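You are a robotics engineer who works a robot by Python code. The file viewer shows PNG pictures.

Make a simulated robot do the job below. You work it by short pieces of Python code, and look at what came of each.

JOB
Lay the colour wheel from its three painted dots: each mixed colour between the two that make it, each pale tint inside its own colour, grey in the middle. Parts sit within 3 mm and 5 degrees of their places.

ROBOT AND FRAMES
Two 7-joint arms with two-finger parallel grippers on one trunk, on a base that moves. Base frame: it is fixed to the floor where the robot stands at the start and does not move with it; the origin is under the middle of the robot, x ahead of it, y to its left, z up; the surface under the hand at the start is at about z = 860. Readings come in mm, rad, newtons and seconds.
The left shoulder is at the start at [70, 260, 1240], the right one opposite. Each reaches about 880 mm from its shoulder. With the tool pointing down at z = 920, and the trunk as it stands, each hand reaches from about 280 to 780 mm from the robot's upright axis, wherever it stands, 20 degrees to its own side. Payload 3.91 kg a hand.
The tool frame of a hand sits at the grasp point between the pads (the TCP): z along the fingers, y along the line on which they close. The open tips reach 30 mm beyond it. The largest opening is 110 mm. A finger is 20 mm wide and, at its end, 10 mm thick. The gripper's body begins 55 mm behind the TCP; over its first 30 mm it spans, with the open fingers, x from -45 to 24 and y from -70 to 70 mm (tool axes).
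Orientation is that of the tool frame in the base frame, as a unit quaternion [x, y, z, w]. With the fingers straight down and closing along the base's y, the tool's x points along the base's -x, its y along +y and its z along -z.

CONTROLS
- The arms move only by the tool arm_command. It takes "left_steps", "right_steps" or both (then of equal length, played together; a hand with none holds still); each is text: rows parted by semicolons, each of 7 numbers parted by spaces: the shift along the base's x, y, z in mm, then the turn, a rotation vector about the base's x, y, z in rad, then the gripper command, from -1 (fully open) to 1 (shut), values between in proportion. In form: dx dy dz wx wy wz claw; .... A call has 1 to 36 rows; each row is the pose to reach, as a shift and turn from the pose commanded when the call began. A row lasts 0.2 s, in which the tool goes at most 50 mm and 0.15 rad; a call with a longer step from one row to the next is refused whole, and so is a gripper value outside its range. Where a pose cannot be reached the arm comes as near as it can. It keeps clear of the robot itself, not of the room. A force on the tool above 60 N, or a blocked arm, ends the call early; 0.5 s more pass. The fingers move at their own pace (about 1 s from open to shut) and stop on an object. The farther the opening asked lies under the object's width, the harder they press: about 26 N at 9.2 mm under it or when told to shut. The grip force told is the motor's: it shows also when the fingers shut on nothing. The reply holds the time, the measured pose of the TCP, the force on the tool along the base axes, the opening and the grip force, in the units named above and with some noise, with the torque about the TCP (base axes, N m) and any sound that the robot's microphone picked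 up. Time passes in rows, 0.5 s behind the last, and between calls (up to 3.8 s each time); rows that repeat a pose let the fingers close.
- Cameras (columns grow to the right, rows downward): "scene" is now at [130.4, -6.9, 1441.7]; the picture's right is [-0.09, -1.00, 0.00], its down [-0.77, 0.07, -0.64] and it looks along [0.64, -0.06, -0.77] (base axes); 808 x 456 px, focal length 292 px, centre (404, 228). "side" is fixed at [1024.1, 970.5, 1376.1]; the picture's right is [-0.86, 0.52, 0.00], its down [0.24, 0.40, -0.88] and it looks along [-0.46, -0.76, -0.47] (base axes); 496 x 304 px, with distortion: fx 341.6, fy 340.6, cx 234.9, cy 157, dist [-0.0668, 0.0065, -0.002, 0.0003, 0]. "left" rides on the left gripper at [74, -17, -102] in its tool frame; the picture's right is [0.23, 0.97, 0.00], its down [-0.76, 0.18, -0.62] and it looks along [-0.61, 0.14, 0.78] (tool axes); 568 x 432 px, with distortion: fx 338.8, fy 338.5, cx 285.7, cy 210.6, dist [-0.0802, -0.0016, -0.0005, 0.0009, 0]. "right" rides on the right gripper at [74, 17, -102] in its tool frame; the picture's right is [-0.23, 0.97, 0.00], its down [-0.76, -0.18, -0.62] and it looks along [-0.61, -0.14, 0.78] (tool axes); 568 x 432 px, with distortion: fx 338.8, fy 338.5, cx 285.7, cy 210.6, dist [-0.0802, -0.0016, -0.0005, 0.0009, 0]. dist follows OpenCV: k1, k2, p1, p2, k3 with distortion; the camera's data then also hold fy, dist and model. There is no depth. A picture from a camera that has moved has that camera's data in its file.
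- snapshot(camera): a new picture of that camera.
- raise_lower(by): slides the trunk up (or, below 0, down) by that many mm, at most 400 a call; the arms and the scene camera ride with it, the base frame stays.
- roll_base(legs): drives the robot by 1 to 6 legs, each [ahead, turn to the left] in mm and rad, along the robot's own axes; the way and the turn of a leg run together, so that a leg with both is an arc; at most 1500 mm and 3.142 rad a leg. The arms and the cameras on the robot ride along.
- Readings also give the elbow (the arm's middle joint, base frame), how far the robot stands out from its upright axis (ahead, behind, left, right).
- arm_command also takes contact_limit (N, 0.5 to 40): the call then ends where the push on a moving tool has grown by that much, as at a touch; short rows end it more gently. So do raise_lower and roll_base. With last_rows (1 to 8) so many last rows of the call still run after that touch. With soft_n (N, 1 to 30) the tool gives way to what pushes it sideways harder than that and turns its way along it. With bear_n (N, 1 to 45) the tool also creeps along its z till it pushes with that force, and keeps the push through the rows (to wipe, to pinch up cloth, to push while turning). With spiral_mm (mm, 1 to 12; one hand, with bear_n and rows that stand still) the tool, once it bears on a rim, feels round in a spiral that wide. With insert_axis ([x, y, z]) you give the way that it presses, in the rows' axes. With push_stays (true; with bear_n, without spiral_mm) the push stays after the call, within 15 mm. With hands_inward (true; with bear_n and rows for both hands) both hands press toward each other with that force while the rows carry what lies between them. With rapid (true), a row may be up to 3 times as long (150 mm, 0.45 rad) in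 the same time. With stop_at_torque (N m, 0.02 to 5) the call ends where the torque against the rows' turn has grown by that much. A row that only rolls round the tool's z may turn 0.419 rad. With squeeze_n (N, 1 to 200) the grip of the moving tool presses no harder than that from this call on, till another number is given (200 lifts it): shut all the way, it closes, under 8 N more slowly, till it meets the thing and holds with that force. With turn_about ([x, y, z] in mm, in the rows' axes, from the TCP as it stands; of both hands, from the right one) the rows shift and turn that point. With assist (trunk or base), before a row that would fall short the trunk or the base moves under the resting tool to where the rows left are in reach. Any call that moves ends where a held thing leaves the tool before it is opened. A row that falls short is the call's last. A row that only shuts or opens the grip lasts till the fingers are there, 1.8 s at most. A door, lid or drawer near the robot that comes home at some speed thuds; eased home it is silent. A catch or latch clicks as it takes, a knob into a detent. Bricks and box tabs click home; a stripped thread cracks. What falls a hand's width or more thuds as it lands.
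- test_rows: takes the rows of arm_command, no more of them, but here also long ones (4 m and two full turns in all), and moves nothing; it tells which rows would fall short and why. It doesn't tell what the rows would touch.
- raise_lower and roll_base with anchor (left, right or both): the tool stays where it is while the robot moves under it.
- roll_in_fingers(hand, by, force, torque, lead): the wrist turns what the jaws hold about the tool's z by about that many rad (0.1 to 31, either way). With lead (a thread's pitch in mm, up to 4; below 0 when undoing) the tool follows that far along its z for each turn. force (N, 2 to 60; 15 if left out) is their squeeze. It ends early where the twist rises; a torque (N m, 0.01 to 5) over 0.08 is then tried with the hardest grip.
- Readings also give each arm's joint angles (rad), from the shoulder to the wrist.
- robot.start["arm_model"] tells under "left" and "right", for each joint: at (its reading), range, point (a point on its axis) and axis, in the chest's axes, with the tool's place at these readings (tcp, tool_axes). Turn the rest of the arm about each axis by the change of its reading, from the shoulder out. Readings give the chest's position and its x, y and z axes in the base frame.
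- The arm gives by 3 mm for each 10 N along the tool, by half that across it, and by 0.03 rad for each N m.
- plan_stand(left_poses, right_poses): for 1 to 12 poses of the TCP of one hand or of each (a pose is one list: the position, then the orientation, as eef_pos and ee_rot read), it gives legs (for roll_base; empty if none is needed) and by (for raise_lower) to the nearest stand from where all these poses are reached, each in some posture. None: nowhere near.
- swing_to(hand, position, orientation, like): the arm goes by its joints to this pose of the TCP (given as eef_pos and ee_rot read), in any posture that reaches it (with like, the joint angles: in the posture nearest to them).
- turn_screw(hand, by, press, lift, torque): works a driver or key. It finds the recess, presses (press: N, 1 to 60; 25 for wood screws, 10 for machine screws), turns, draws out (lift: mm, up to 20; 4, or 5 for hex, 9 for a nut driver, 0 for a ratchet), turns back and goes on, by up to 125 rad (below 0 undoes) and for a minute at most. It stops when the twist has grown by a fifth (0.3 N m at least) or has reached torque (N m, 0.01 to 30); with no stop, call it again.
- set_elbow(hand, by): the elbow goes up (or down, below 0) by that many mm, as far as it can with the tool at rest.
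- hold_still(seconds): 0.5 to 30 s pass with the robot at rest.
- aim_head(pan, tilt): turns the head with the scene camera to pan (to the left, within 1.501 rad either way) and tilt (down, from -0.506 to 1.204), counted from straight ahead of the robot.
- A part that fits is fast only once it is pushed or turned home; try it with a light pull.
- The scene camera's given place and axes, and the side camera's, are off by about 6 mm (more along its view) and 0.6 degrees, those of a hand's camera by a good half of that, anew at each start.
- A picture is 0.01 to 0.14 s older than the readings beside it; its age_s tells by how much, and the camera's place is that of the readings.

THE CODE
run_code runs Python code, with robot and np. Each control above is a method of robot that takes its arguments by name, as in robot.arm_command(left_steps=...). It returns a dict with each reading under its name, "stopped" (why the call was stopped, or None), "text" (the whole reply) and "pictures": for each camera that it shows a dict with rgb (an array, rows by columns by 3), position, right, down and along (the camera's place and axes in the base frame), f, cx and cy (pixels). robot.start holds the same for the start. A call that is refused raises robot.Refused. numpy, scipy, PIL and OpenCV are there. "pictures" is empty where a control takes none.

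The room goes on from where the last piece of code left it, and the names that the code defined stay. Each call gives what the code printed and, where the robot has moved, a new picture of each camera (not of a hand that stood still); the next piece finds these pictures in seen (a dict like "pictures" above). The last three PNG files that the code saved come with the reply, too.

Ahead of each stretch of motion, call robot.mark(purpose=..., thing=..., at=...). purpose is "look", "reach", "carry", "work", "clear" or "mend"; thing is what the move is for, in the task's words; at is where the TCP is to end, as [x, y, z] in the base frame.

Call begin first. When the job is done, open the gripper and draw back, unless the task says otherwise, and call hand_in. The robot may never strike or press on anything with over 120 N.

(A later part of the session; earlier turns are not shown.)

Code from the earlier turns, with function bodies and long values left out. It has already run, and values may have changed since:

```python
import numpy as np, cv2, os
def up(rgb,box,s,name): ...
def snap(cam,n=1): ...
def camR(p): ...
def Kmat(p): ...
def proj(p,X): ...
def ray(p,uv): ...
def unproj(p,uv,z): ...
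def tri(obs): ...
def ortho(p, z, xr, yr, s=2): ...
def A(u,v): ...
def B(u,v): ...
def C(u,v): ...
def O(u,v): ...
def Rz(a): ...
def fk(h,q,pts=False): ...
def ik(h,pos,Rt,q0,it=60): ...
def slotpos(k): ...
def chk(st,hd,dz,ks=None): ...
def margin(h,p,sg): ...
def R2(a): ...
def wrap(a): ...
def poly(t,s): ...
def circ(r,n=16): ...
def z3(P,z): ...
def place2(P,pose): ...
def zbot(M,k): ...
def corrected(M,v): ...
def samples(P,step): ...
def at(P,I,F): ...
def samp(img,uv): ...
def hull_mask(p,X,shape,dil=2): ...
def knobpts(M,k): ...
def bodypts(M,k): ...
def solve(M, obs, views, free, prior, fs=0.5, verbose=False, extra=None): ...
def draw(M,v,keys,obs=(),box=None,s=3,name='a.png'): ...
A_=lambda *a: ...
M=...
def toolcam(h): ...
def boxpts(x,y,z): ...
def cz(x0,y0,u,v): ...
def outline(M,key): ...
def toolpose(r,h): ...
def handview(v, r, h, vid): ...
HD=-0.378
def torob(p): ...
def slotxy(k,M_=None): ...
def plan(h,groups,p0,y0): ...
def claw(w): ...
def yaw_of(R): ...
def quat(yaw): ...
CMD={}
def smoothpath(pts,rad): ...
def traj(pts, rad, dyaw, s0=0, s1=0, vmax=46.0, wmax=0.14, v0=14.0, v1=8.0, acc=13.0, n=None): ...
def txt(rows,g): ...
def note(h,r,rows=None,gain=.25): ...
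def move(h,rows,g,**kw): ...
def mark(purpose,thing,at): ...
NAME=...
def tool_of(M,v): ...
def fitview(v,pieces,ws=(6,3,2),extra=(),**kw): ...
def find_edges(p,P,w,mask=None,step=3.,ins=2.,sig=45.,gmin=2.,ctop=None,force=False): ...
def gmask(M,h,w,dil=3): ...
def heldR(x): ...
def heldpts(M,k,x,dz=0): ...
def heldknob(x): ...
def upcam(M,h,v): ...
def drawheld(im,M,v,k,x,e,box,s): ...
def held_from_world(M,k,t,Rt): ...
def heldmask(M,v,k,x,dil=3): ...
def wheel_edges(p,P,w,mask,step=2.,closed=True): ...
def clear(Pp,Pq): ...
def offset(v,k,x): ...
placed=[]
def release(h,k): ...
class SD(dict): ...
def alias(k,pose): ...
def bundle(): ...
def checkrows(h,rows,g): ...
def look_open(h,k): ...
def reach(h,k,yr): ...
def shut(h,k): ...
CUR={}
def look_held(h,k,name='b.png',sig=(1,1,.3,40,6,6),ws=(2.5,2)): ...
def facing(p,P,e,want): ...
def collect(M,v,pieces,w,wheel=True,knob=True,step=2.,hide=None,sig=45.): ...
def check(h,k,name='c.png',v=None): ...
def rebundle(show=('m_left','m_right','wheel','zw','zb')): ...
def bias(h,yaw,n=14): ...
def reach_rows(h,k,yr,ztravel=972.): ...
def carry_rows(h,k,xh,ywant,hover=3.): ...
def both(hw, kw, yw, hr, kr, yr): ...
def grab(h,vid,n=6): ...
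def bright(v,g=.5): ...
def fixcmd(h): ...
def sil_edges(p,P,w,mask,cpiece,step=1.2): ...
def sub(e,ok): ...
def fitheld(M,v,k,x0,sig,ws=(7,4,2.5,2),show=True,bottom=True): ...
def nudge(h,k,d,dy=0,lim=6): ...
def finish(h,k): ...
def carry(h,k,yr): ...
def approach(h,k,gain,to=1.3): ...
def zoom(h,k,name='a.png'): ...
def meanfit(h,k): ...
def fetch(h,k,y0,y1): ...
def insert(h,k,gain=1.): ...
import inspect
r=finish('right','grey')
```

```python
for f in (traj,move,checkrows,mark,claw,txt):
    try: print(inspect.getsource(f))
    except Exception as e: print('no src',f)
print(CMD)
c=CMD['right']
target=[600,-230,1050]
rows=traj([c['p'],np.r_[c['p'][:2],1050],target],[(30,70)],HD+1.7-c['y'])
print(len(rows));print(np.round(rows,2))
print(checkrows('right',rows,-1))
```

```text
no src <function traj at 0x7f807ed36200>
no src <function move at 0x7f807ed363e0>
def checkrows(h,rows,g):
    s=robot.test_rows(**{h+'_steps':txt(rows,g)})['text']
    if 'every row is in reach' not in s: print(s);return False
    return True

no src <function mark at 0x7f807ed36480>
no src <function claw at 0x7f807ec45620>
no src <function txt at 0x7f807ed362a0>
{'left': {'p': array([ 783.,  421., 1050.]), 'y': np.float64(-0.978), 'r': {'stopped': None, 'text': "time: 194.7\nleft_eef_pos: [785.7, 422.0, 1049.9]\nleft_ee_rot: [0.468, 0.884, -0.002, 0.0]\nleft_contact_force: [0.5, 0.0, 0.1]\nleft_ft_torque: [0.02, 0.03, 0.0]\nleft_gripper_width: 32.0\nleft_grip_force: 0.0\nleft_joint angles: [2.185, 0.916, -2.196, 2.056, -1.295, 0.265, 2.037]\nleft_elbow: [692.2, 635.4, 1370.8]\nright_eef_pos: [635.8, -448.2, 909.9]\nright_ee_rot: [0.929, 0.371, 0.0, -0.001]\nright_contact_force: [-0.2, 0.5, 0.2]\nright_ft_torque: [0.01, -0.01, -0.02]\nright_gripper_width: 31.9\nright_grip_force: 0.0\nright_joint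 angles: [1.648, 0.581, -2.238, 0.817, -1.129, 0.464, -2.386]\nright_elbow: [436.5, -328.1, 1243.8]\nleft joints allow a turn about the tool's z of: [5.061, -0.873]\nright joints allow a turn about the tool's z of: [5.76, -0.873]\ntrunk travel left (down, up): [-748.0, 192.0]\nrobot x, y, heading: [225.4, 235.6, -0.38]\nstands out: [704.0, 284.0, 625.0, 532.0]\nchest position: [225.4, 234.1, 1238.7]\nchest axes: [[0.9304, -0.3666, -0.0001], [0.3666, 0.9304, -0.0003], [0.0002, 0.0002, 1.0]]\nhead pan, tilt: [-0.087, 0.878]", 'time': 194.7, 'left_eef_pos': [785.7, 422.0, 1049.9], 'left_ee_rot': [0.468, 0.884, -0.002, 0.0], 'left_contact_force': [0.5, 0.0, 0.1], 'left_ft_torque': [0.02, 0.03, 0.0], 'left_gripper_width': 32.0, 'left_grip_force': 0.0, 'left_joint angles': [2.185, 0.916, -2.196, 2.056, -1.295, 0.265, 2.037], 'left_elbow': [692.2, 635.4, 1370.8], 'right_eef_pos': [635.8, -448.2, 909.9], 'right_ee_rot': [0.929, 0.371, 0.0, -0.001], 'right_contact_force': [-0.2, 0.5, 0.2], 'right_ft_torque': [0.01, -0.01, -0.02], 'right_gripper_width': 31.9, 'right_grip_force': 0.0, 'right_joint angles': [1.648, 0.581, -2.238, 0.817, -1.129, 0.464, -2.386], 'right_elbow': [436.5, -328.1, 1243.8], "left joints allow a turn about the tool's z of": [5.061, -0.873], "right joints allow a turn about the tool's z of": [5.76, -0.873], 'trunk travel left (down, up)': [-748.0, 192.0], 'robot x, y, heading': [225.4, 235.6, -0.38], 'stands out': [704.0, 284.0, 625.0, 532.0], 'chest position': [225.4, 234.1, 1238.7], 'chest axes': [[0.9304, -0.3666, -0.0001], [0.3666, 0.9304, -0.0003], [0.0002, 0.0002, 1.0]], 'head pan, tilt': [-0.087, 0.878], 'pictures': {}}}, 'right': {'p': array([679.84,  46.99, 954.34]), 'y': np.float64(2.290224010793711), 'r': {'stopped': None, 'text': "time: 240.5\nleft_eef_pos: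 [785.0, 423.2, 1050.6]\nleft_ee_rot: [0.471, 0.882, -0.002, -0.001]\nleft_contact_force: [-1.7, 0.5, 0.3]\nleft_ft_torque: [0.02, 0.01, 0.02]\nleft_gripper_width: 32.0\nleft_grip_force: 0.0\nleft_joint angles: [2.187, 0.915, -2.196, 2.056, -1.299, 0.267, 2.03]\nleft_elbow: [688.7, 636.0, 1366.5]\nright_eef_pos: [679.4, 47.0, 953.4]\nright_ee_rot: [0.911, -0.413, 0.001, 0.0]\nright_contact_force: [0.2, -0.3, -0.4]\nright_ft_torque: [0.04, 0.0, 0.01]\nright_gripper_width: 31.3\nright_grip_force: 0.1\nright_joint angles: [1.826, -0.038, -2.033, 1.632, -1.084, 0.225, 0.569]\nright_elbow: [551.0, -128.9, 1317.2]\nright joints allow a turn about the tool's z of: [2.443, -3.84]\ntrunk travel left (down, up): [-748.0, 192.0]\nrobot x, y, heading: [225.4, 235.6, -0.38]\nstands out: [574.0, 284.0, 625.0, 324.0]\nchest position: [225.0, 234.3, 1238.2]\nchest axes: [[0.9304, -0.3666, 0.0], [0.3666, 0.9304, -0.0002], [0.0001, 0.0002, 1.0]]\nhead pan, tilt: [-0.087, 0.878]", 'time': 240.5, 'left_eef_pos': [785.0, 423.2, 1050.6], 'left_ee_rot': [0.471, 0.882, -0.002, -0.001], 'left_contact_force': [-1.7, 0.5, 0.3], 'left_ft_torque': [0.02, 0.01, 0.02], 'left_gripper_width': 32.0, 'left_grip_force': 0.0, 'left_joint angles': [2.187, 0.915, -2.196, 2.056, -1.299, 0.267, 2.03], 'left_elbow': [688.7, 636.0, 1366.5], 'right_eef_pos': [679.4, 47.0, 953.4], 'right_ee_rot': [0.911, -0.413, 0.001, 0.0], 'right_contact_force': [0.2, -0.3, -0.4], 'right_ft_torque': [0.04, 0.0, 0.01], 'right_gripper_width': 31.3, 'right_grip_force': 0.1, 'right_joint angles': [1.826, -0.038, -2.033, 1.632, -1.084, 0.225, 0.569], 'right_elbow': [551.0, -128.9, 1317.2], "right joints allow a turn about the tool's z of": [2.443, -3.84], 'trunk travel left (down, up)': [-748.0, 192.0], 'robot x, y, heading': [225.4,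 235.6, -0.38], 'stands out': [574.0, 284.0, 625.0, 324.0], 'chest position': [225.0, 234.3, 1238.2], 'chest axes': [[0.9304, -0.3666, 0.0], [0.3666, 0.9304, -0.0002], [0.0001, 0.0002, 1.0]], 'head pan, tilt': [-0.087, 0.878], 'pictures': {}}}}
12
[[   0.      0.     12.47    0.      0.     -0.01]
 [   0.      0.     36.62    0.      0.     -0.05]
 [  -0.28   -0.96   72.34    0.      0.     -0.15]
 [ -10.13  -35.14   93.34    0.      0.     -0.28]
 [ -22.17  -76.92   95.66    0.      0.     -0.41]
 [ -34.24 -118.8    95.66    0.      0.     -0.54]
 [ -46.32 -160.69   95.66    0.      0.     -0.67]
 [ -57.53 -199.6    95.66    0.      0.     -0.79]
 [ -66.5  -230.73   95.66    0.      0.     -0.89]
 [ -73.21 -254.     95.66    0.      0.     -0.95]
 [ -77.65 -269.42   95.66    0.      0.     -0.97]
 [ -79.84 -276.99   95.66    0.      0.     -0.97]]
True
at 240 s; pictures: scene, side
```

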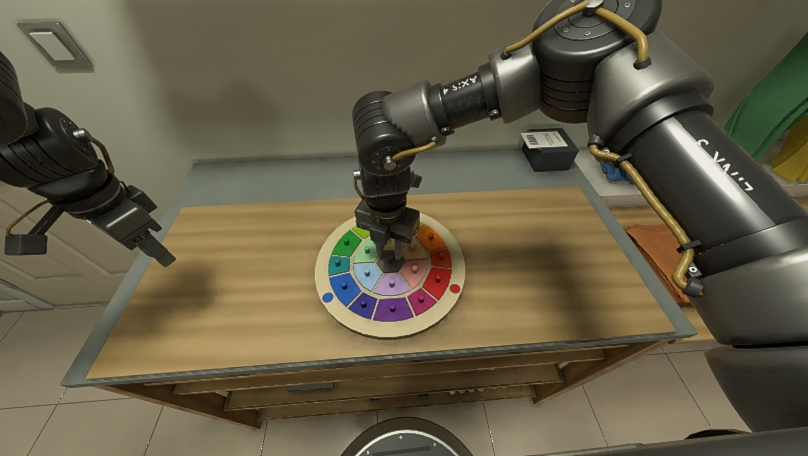

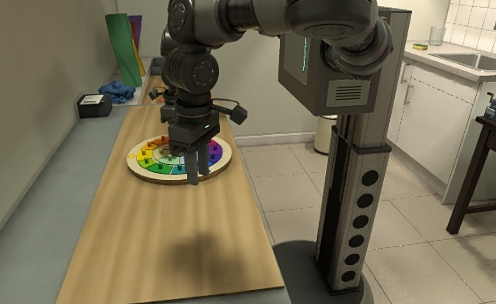

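```python
c=CMD['right']
target=[560,-200,1050]
rows=traj([c['p'],np.r_[c['p'][:2],1050],target],[(30,70)],-0.4)
n=len(rows)
g=[claw(32)]*2+list(np.linspace(claw(32),-1,n-2))
def txt2(rows,g): return '; '.join(' '.join('%.4f'%v for v in list(r[:6])+[gg]) for r,gg in zip(rows,g))
s=robot.test_rows(right_steps=txt2(rows,g))['text'];print(s[:300])
if 'every row is in reach' in s:
    mark('clear',NAME['grey'],target)
    r=robot.arm_command(right_steps=txt2(rows,g))
    print(r['text'])
    p=snap('scene',8)
    print(type(p))
    o=ortho(p,889,(490,870),(-140,240),3.5)
    print(type(o))
```

```text
every row is in reach
time: 243.1
left_eef_pos: [785.1, 423.0, 1050.6]
left_ee_rot: [0.47, 0.883, -0.002, -0.001]
left_contact_force: [0.2, 0.3, 0.0]
left_ft_torque: [0.0, 0.0, -0.05]
left_gripper_width: 32.0
left_grip_force: 0.0
left_joint angles: [2.185, 0.915, -2.196, 2.056, -1.299, 0.267, 2.03]
left_elbow: [688.7, 636.0, 1366.5]
right_eef_pos: [560.3, -198.9, 1050.6]
right_ee_rot: [0.811, -0.585, 0.002, -0.001]
right_contact_force: [-0.4, 0.0, -0.3]
right_ft_torque: [-0.01, 0.0, 0.01]
right_gripper_width: 109.7
right_grip_force: 0.0
right_joint angles: [2.084, 0.684, -2.065, 2.068, -1.244, 0.267, 0.635]
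right_elbow: [373.0, -338.0, 1380.0]
right joints allow a turn about the tool's z of: [2.269, -3.665]
trunk travel left (down, up): [-748.0, 192.0]
robot x, y, heading: [225.4, 235.6, -0.38]
stands out: [530.0, 284.0, 625.0, 555.0]
chest position: [225.1, 234.1, 1238.6]
chest axes: [[0.9304, -0.3666, -0.0002], [0.3666, 0.9304, -0.0001], [0.0002, 0.0, 1.0]]
head pan, tilt: [-0.087, 0.878]
<class 'dict'>
<class 'numpy.ndarray'>
at 243 s; pictures: scene, right, side
```

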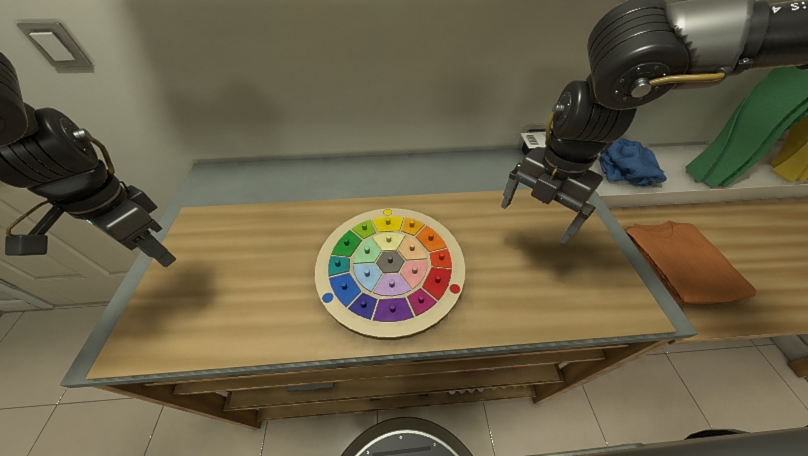

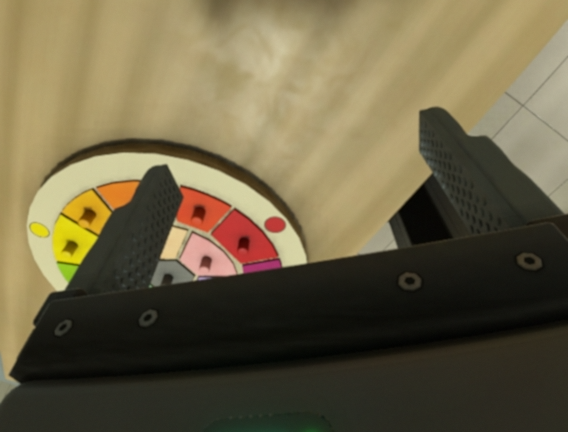

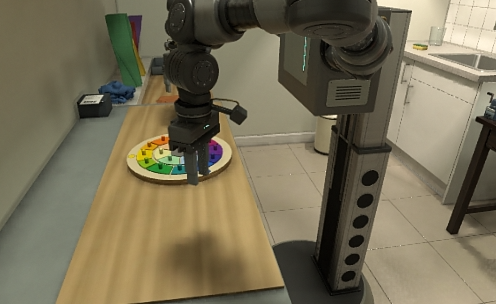

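```python
from PIL import Image
import cv2
Image.fromarray(np.clip(o,0,255).astype(np.uint8)).save('a.png')
pr=snap('right',8)
a=np.clip(pr['rgb'],0,255).astype(np.uint8)[130:300,20:320]
Image.fromarray(cv2.resize(a,None,fx=5,fy=5,interpolation=cv2.INTER_CUBIC)).save('b.png')
ps=snap('side',8)
a=np.clip(ps['rgb'],0,255).astype(np.uint8)[120:200,115:245]
Image.fromarray(cv2.resize(a,None,fx=9,fy=9,interpolation=cv2.INTER_CUBIC)).save('c.png')
print(placed)
```

```text
['red', 'blue', 'yellow', 'green', 'orange', 'purple', 'lime', 'verm', 'amber', 'magenta', 'teal', 'indigo', 'lblue', 'lgreen', 'peach', 'lilac', 'lyellow', 'pink', 'grey']
at 243 s; pictures: a.png, b.png, c.png
```

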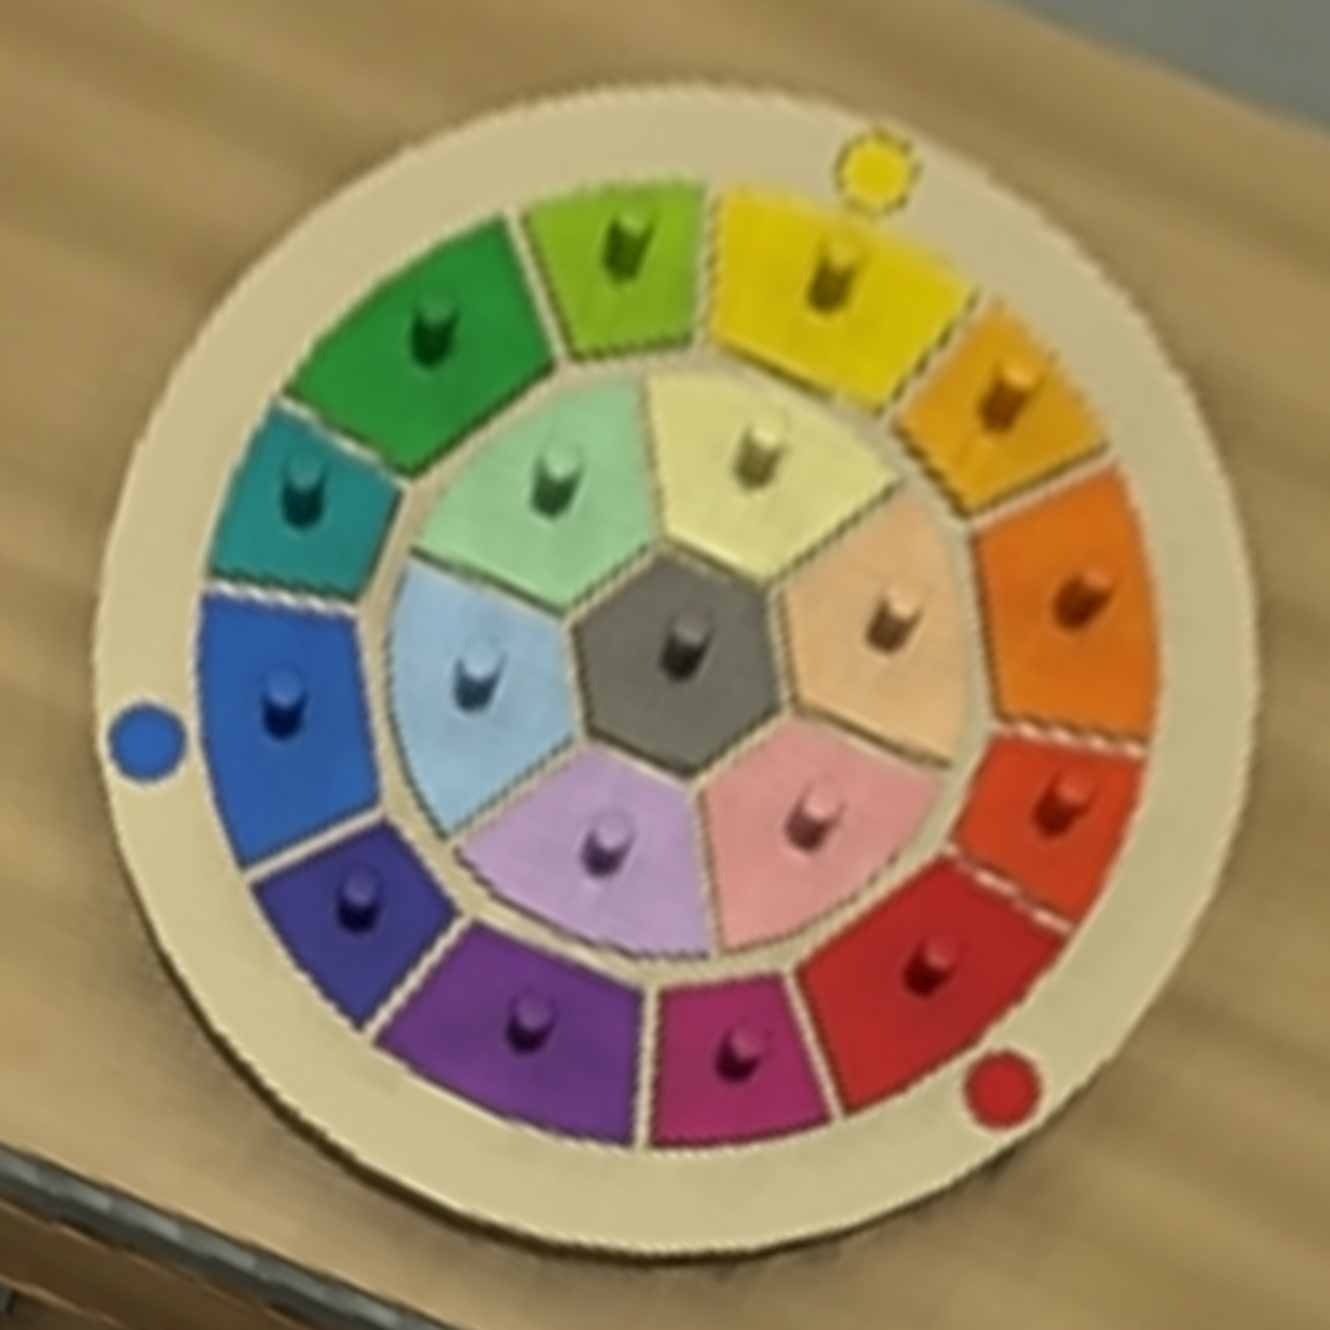

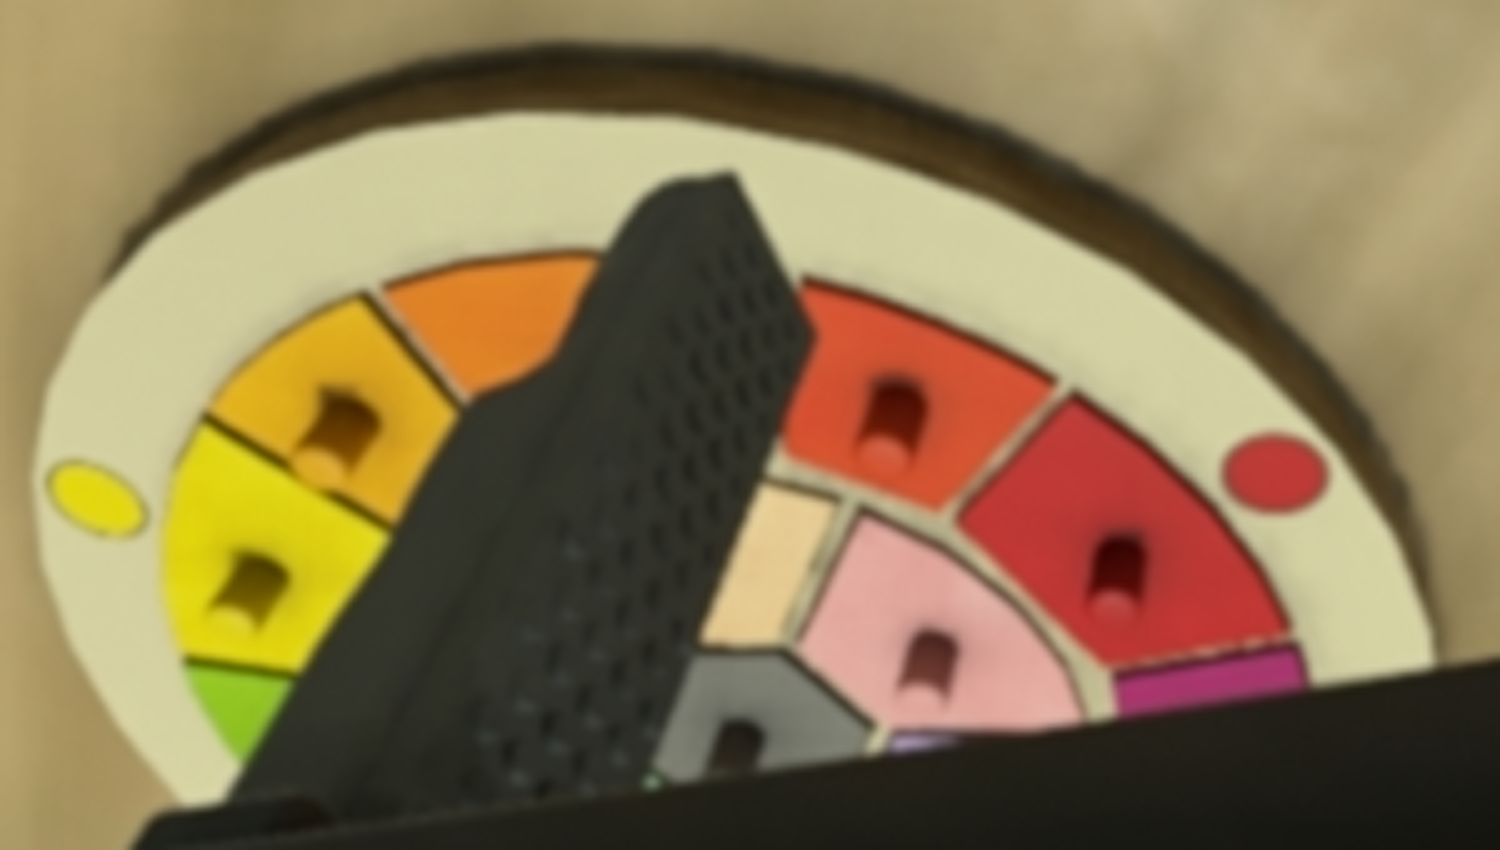

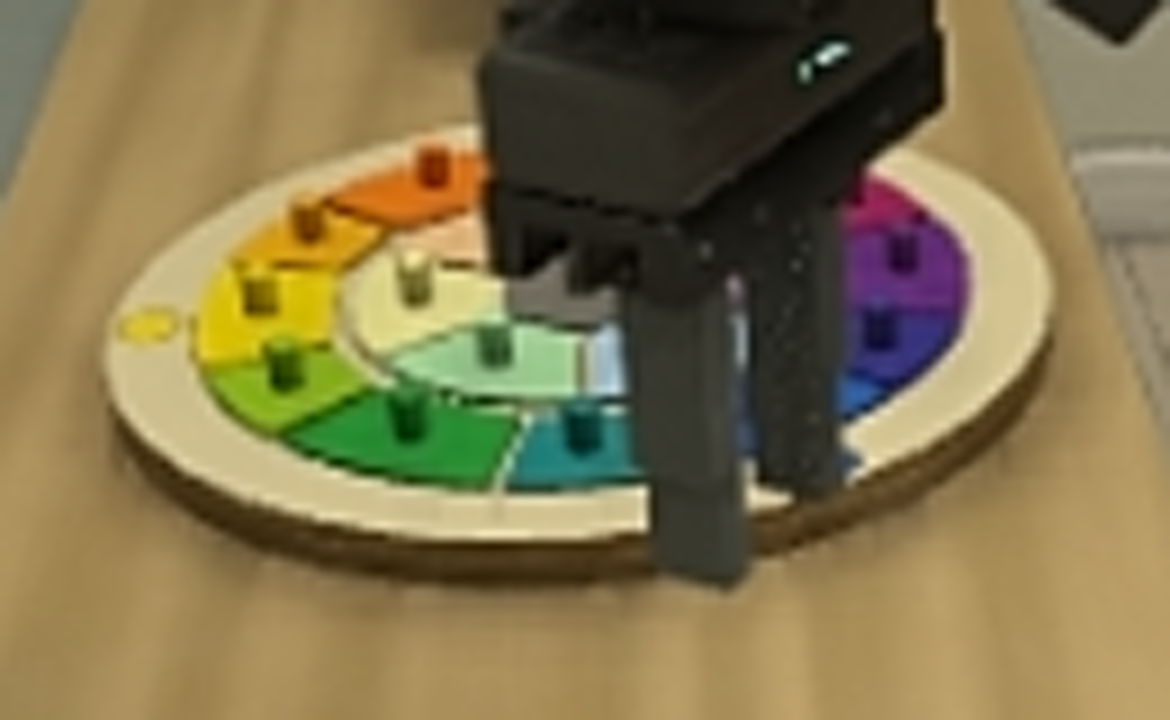

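Request:
hand_in()

```text
Handed in.
```

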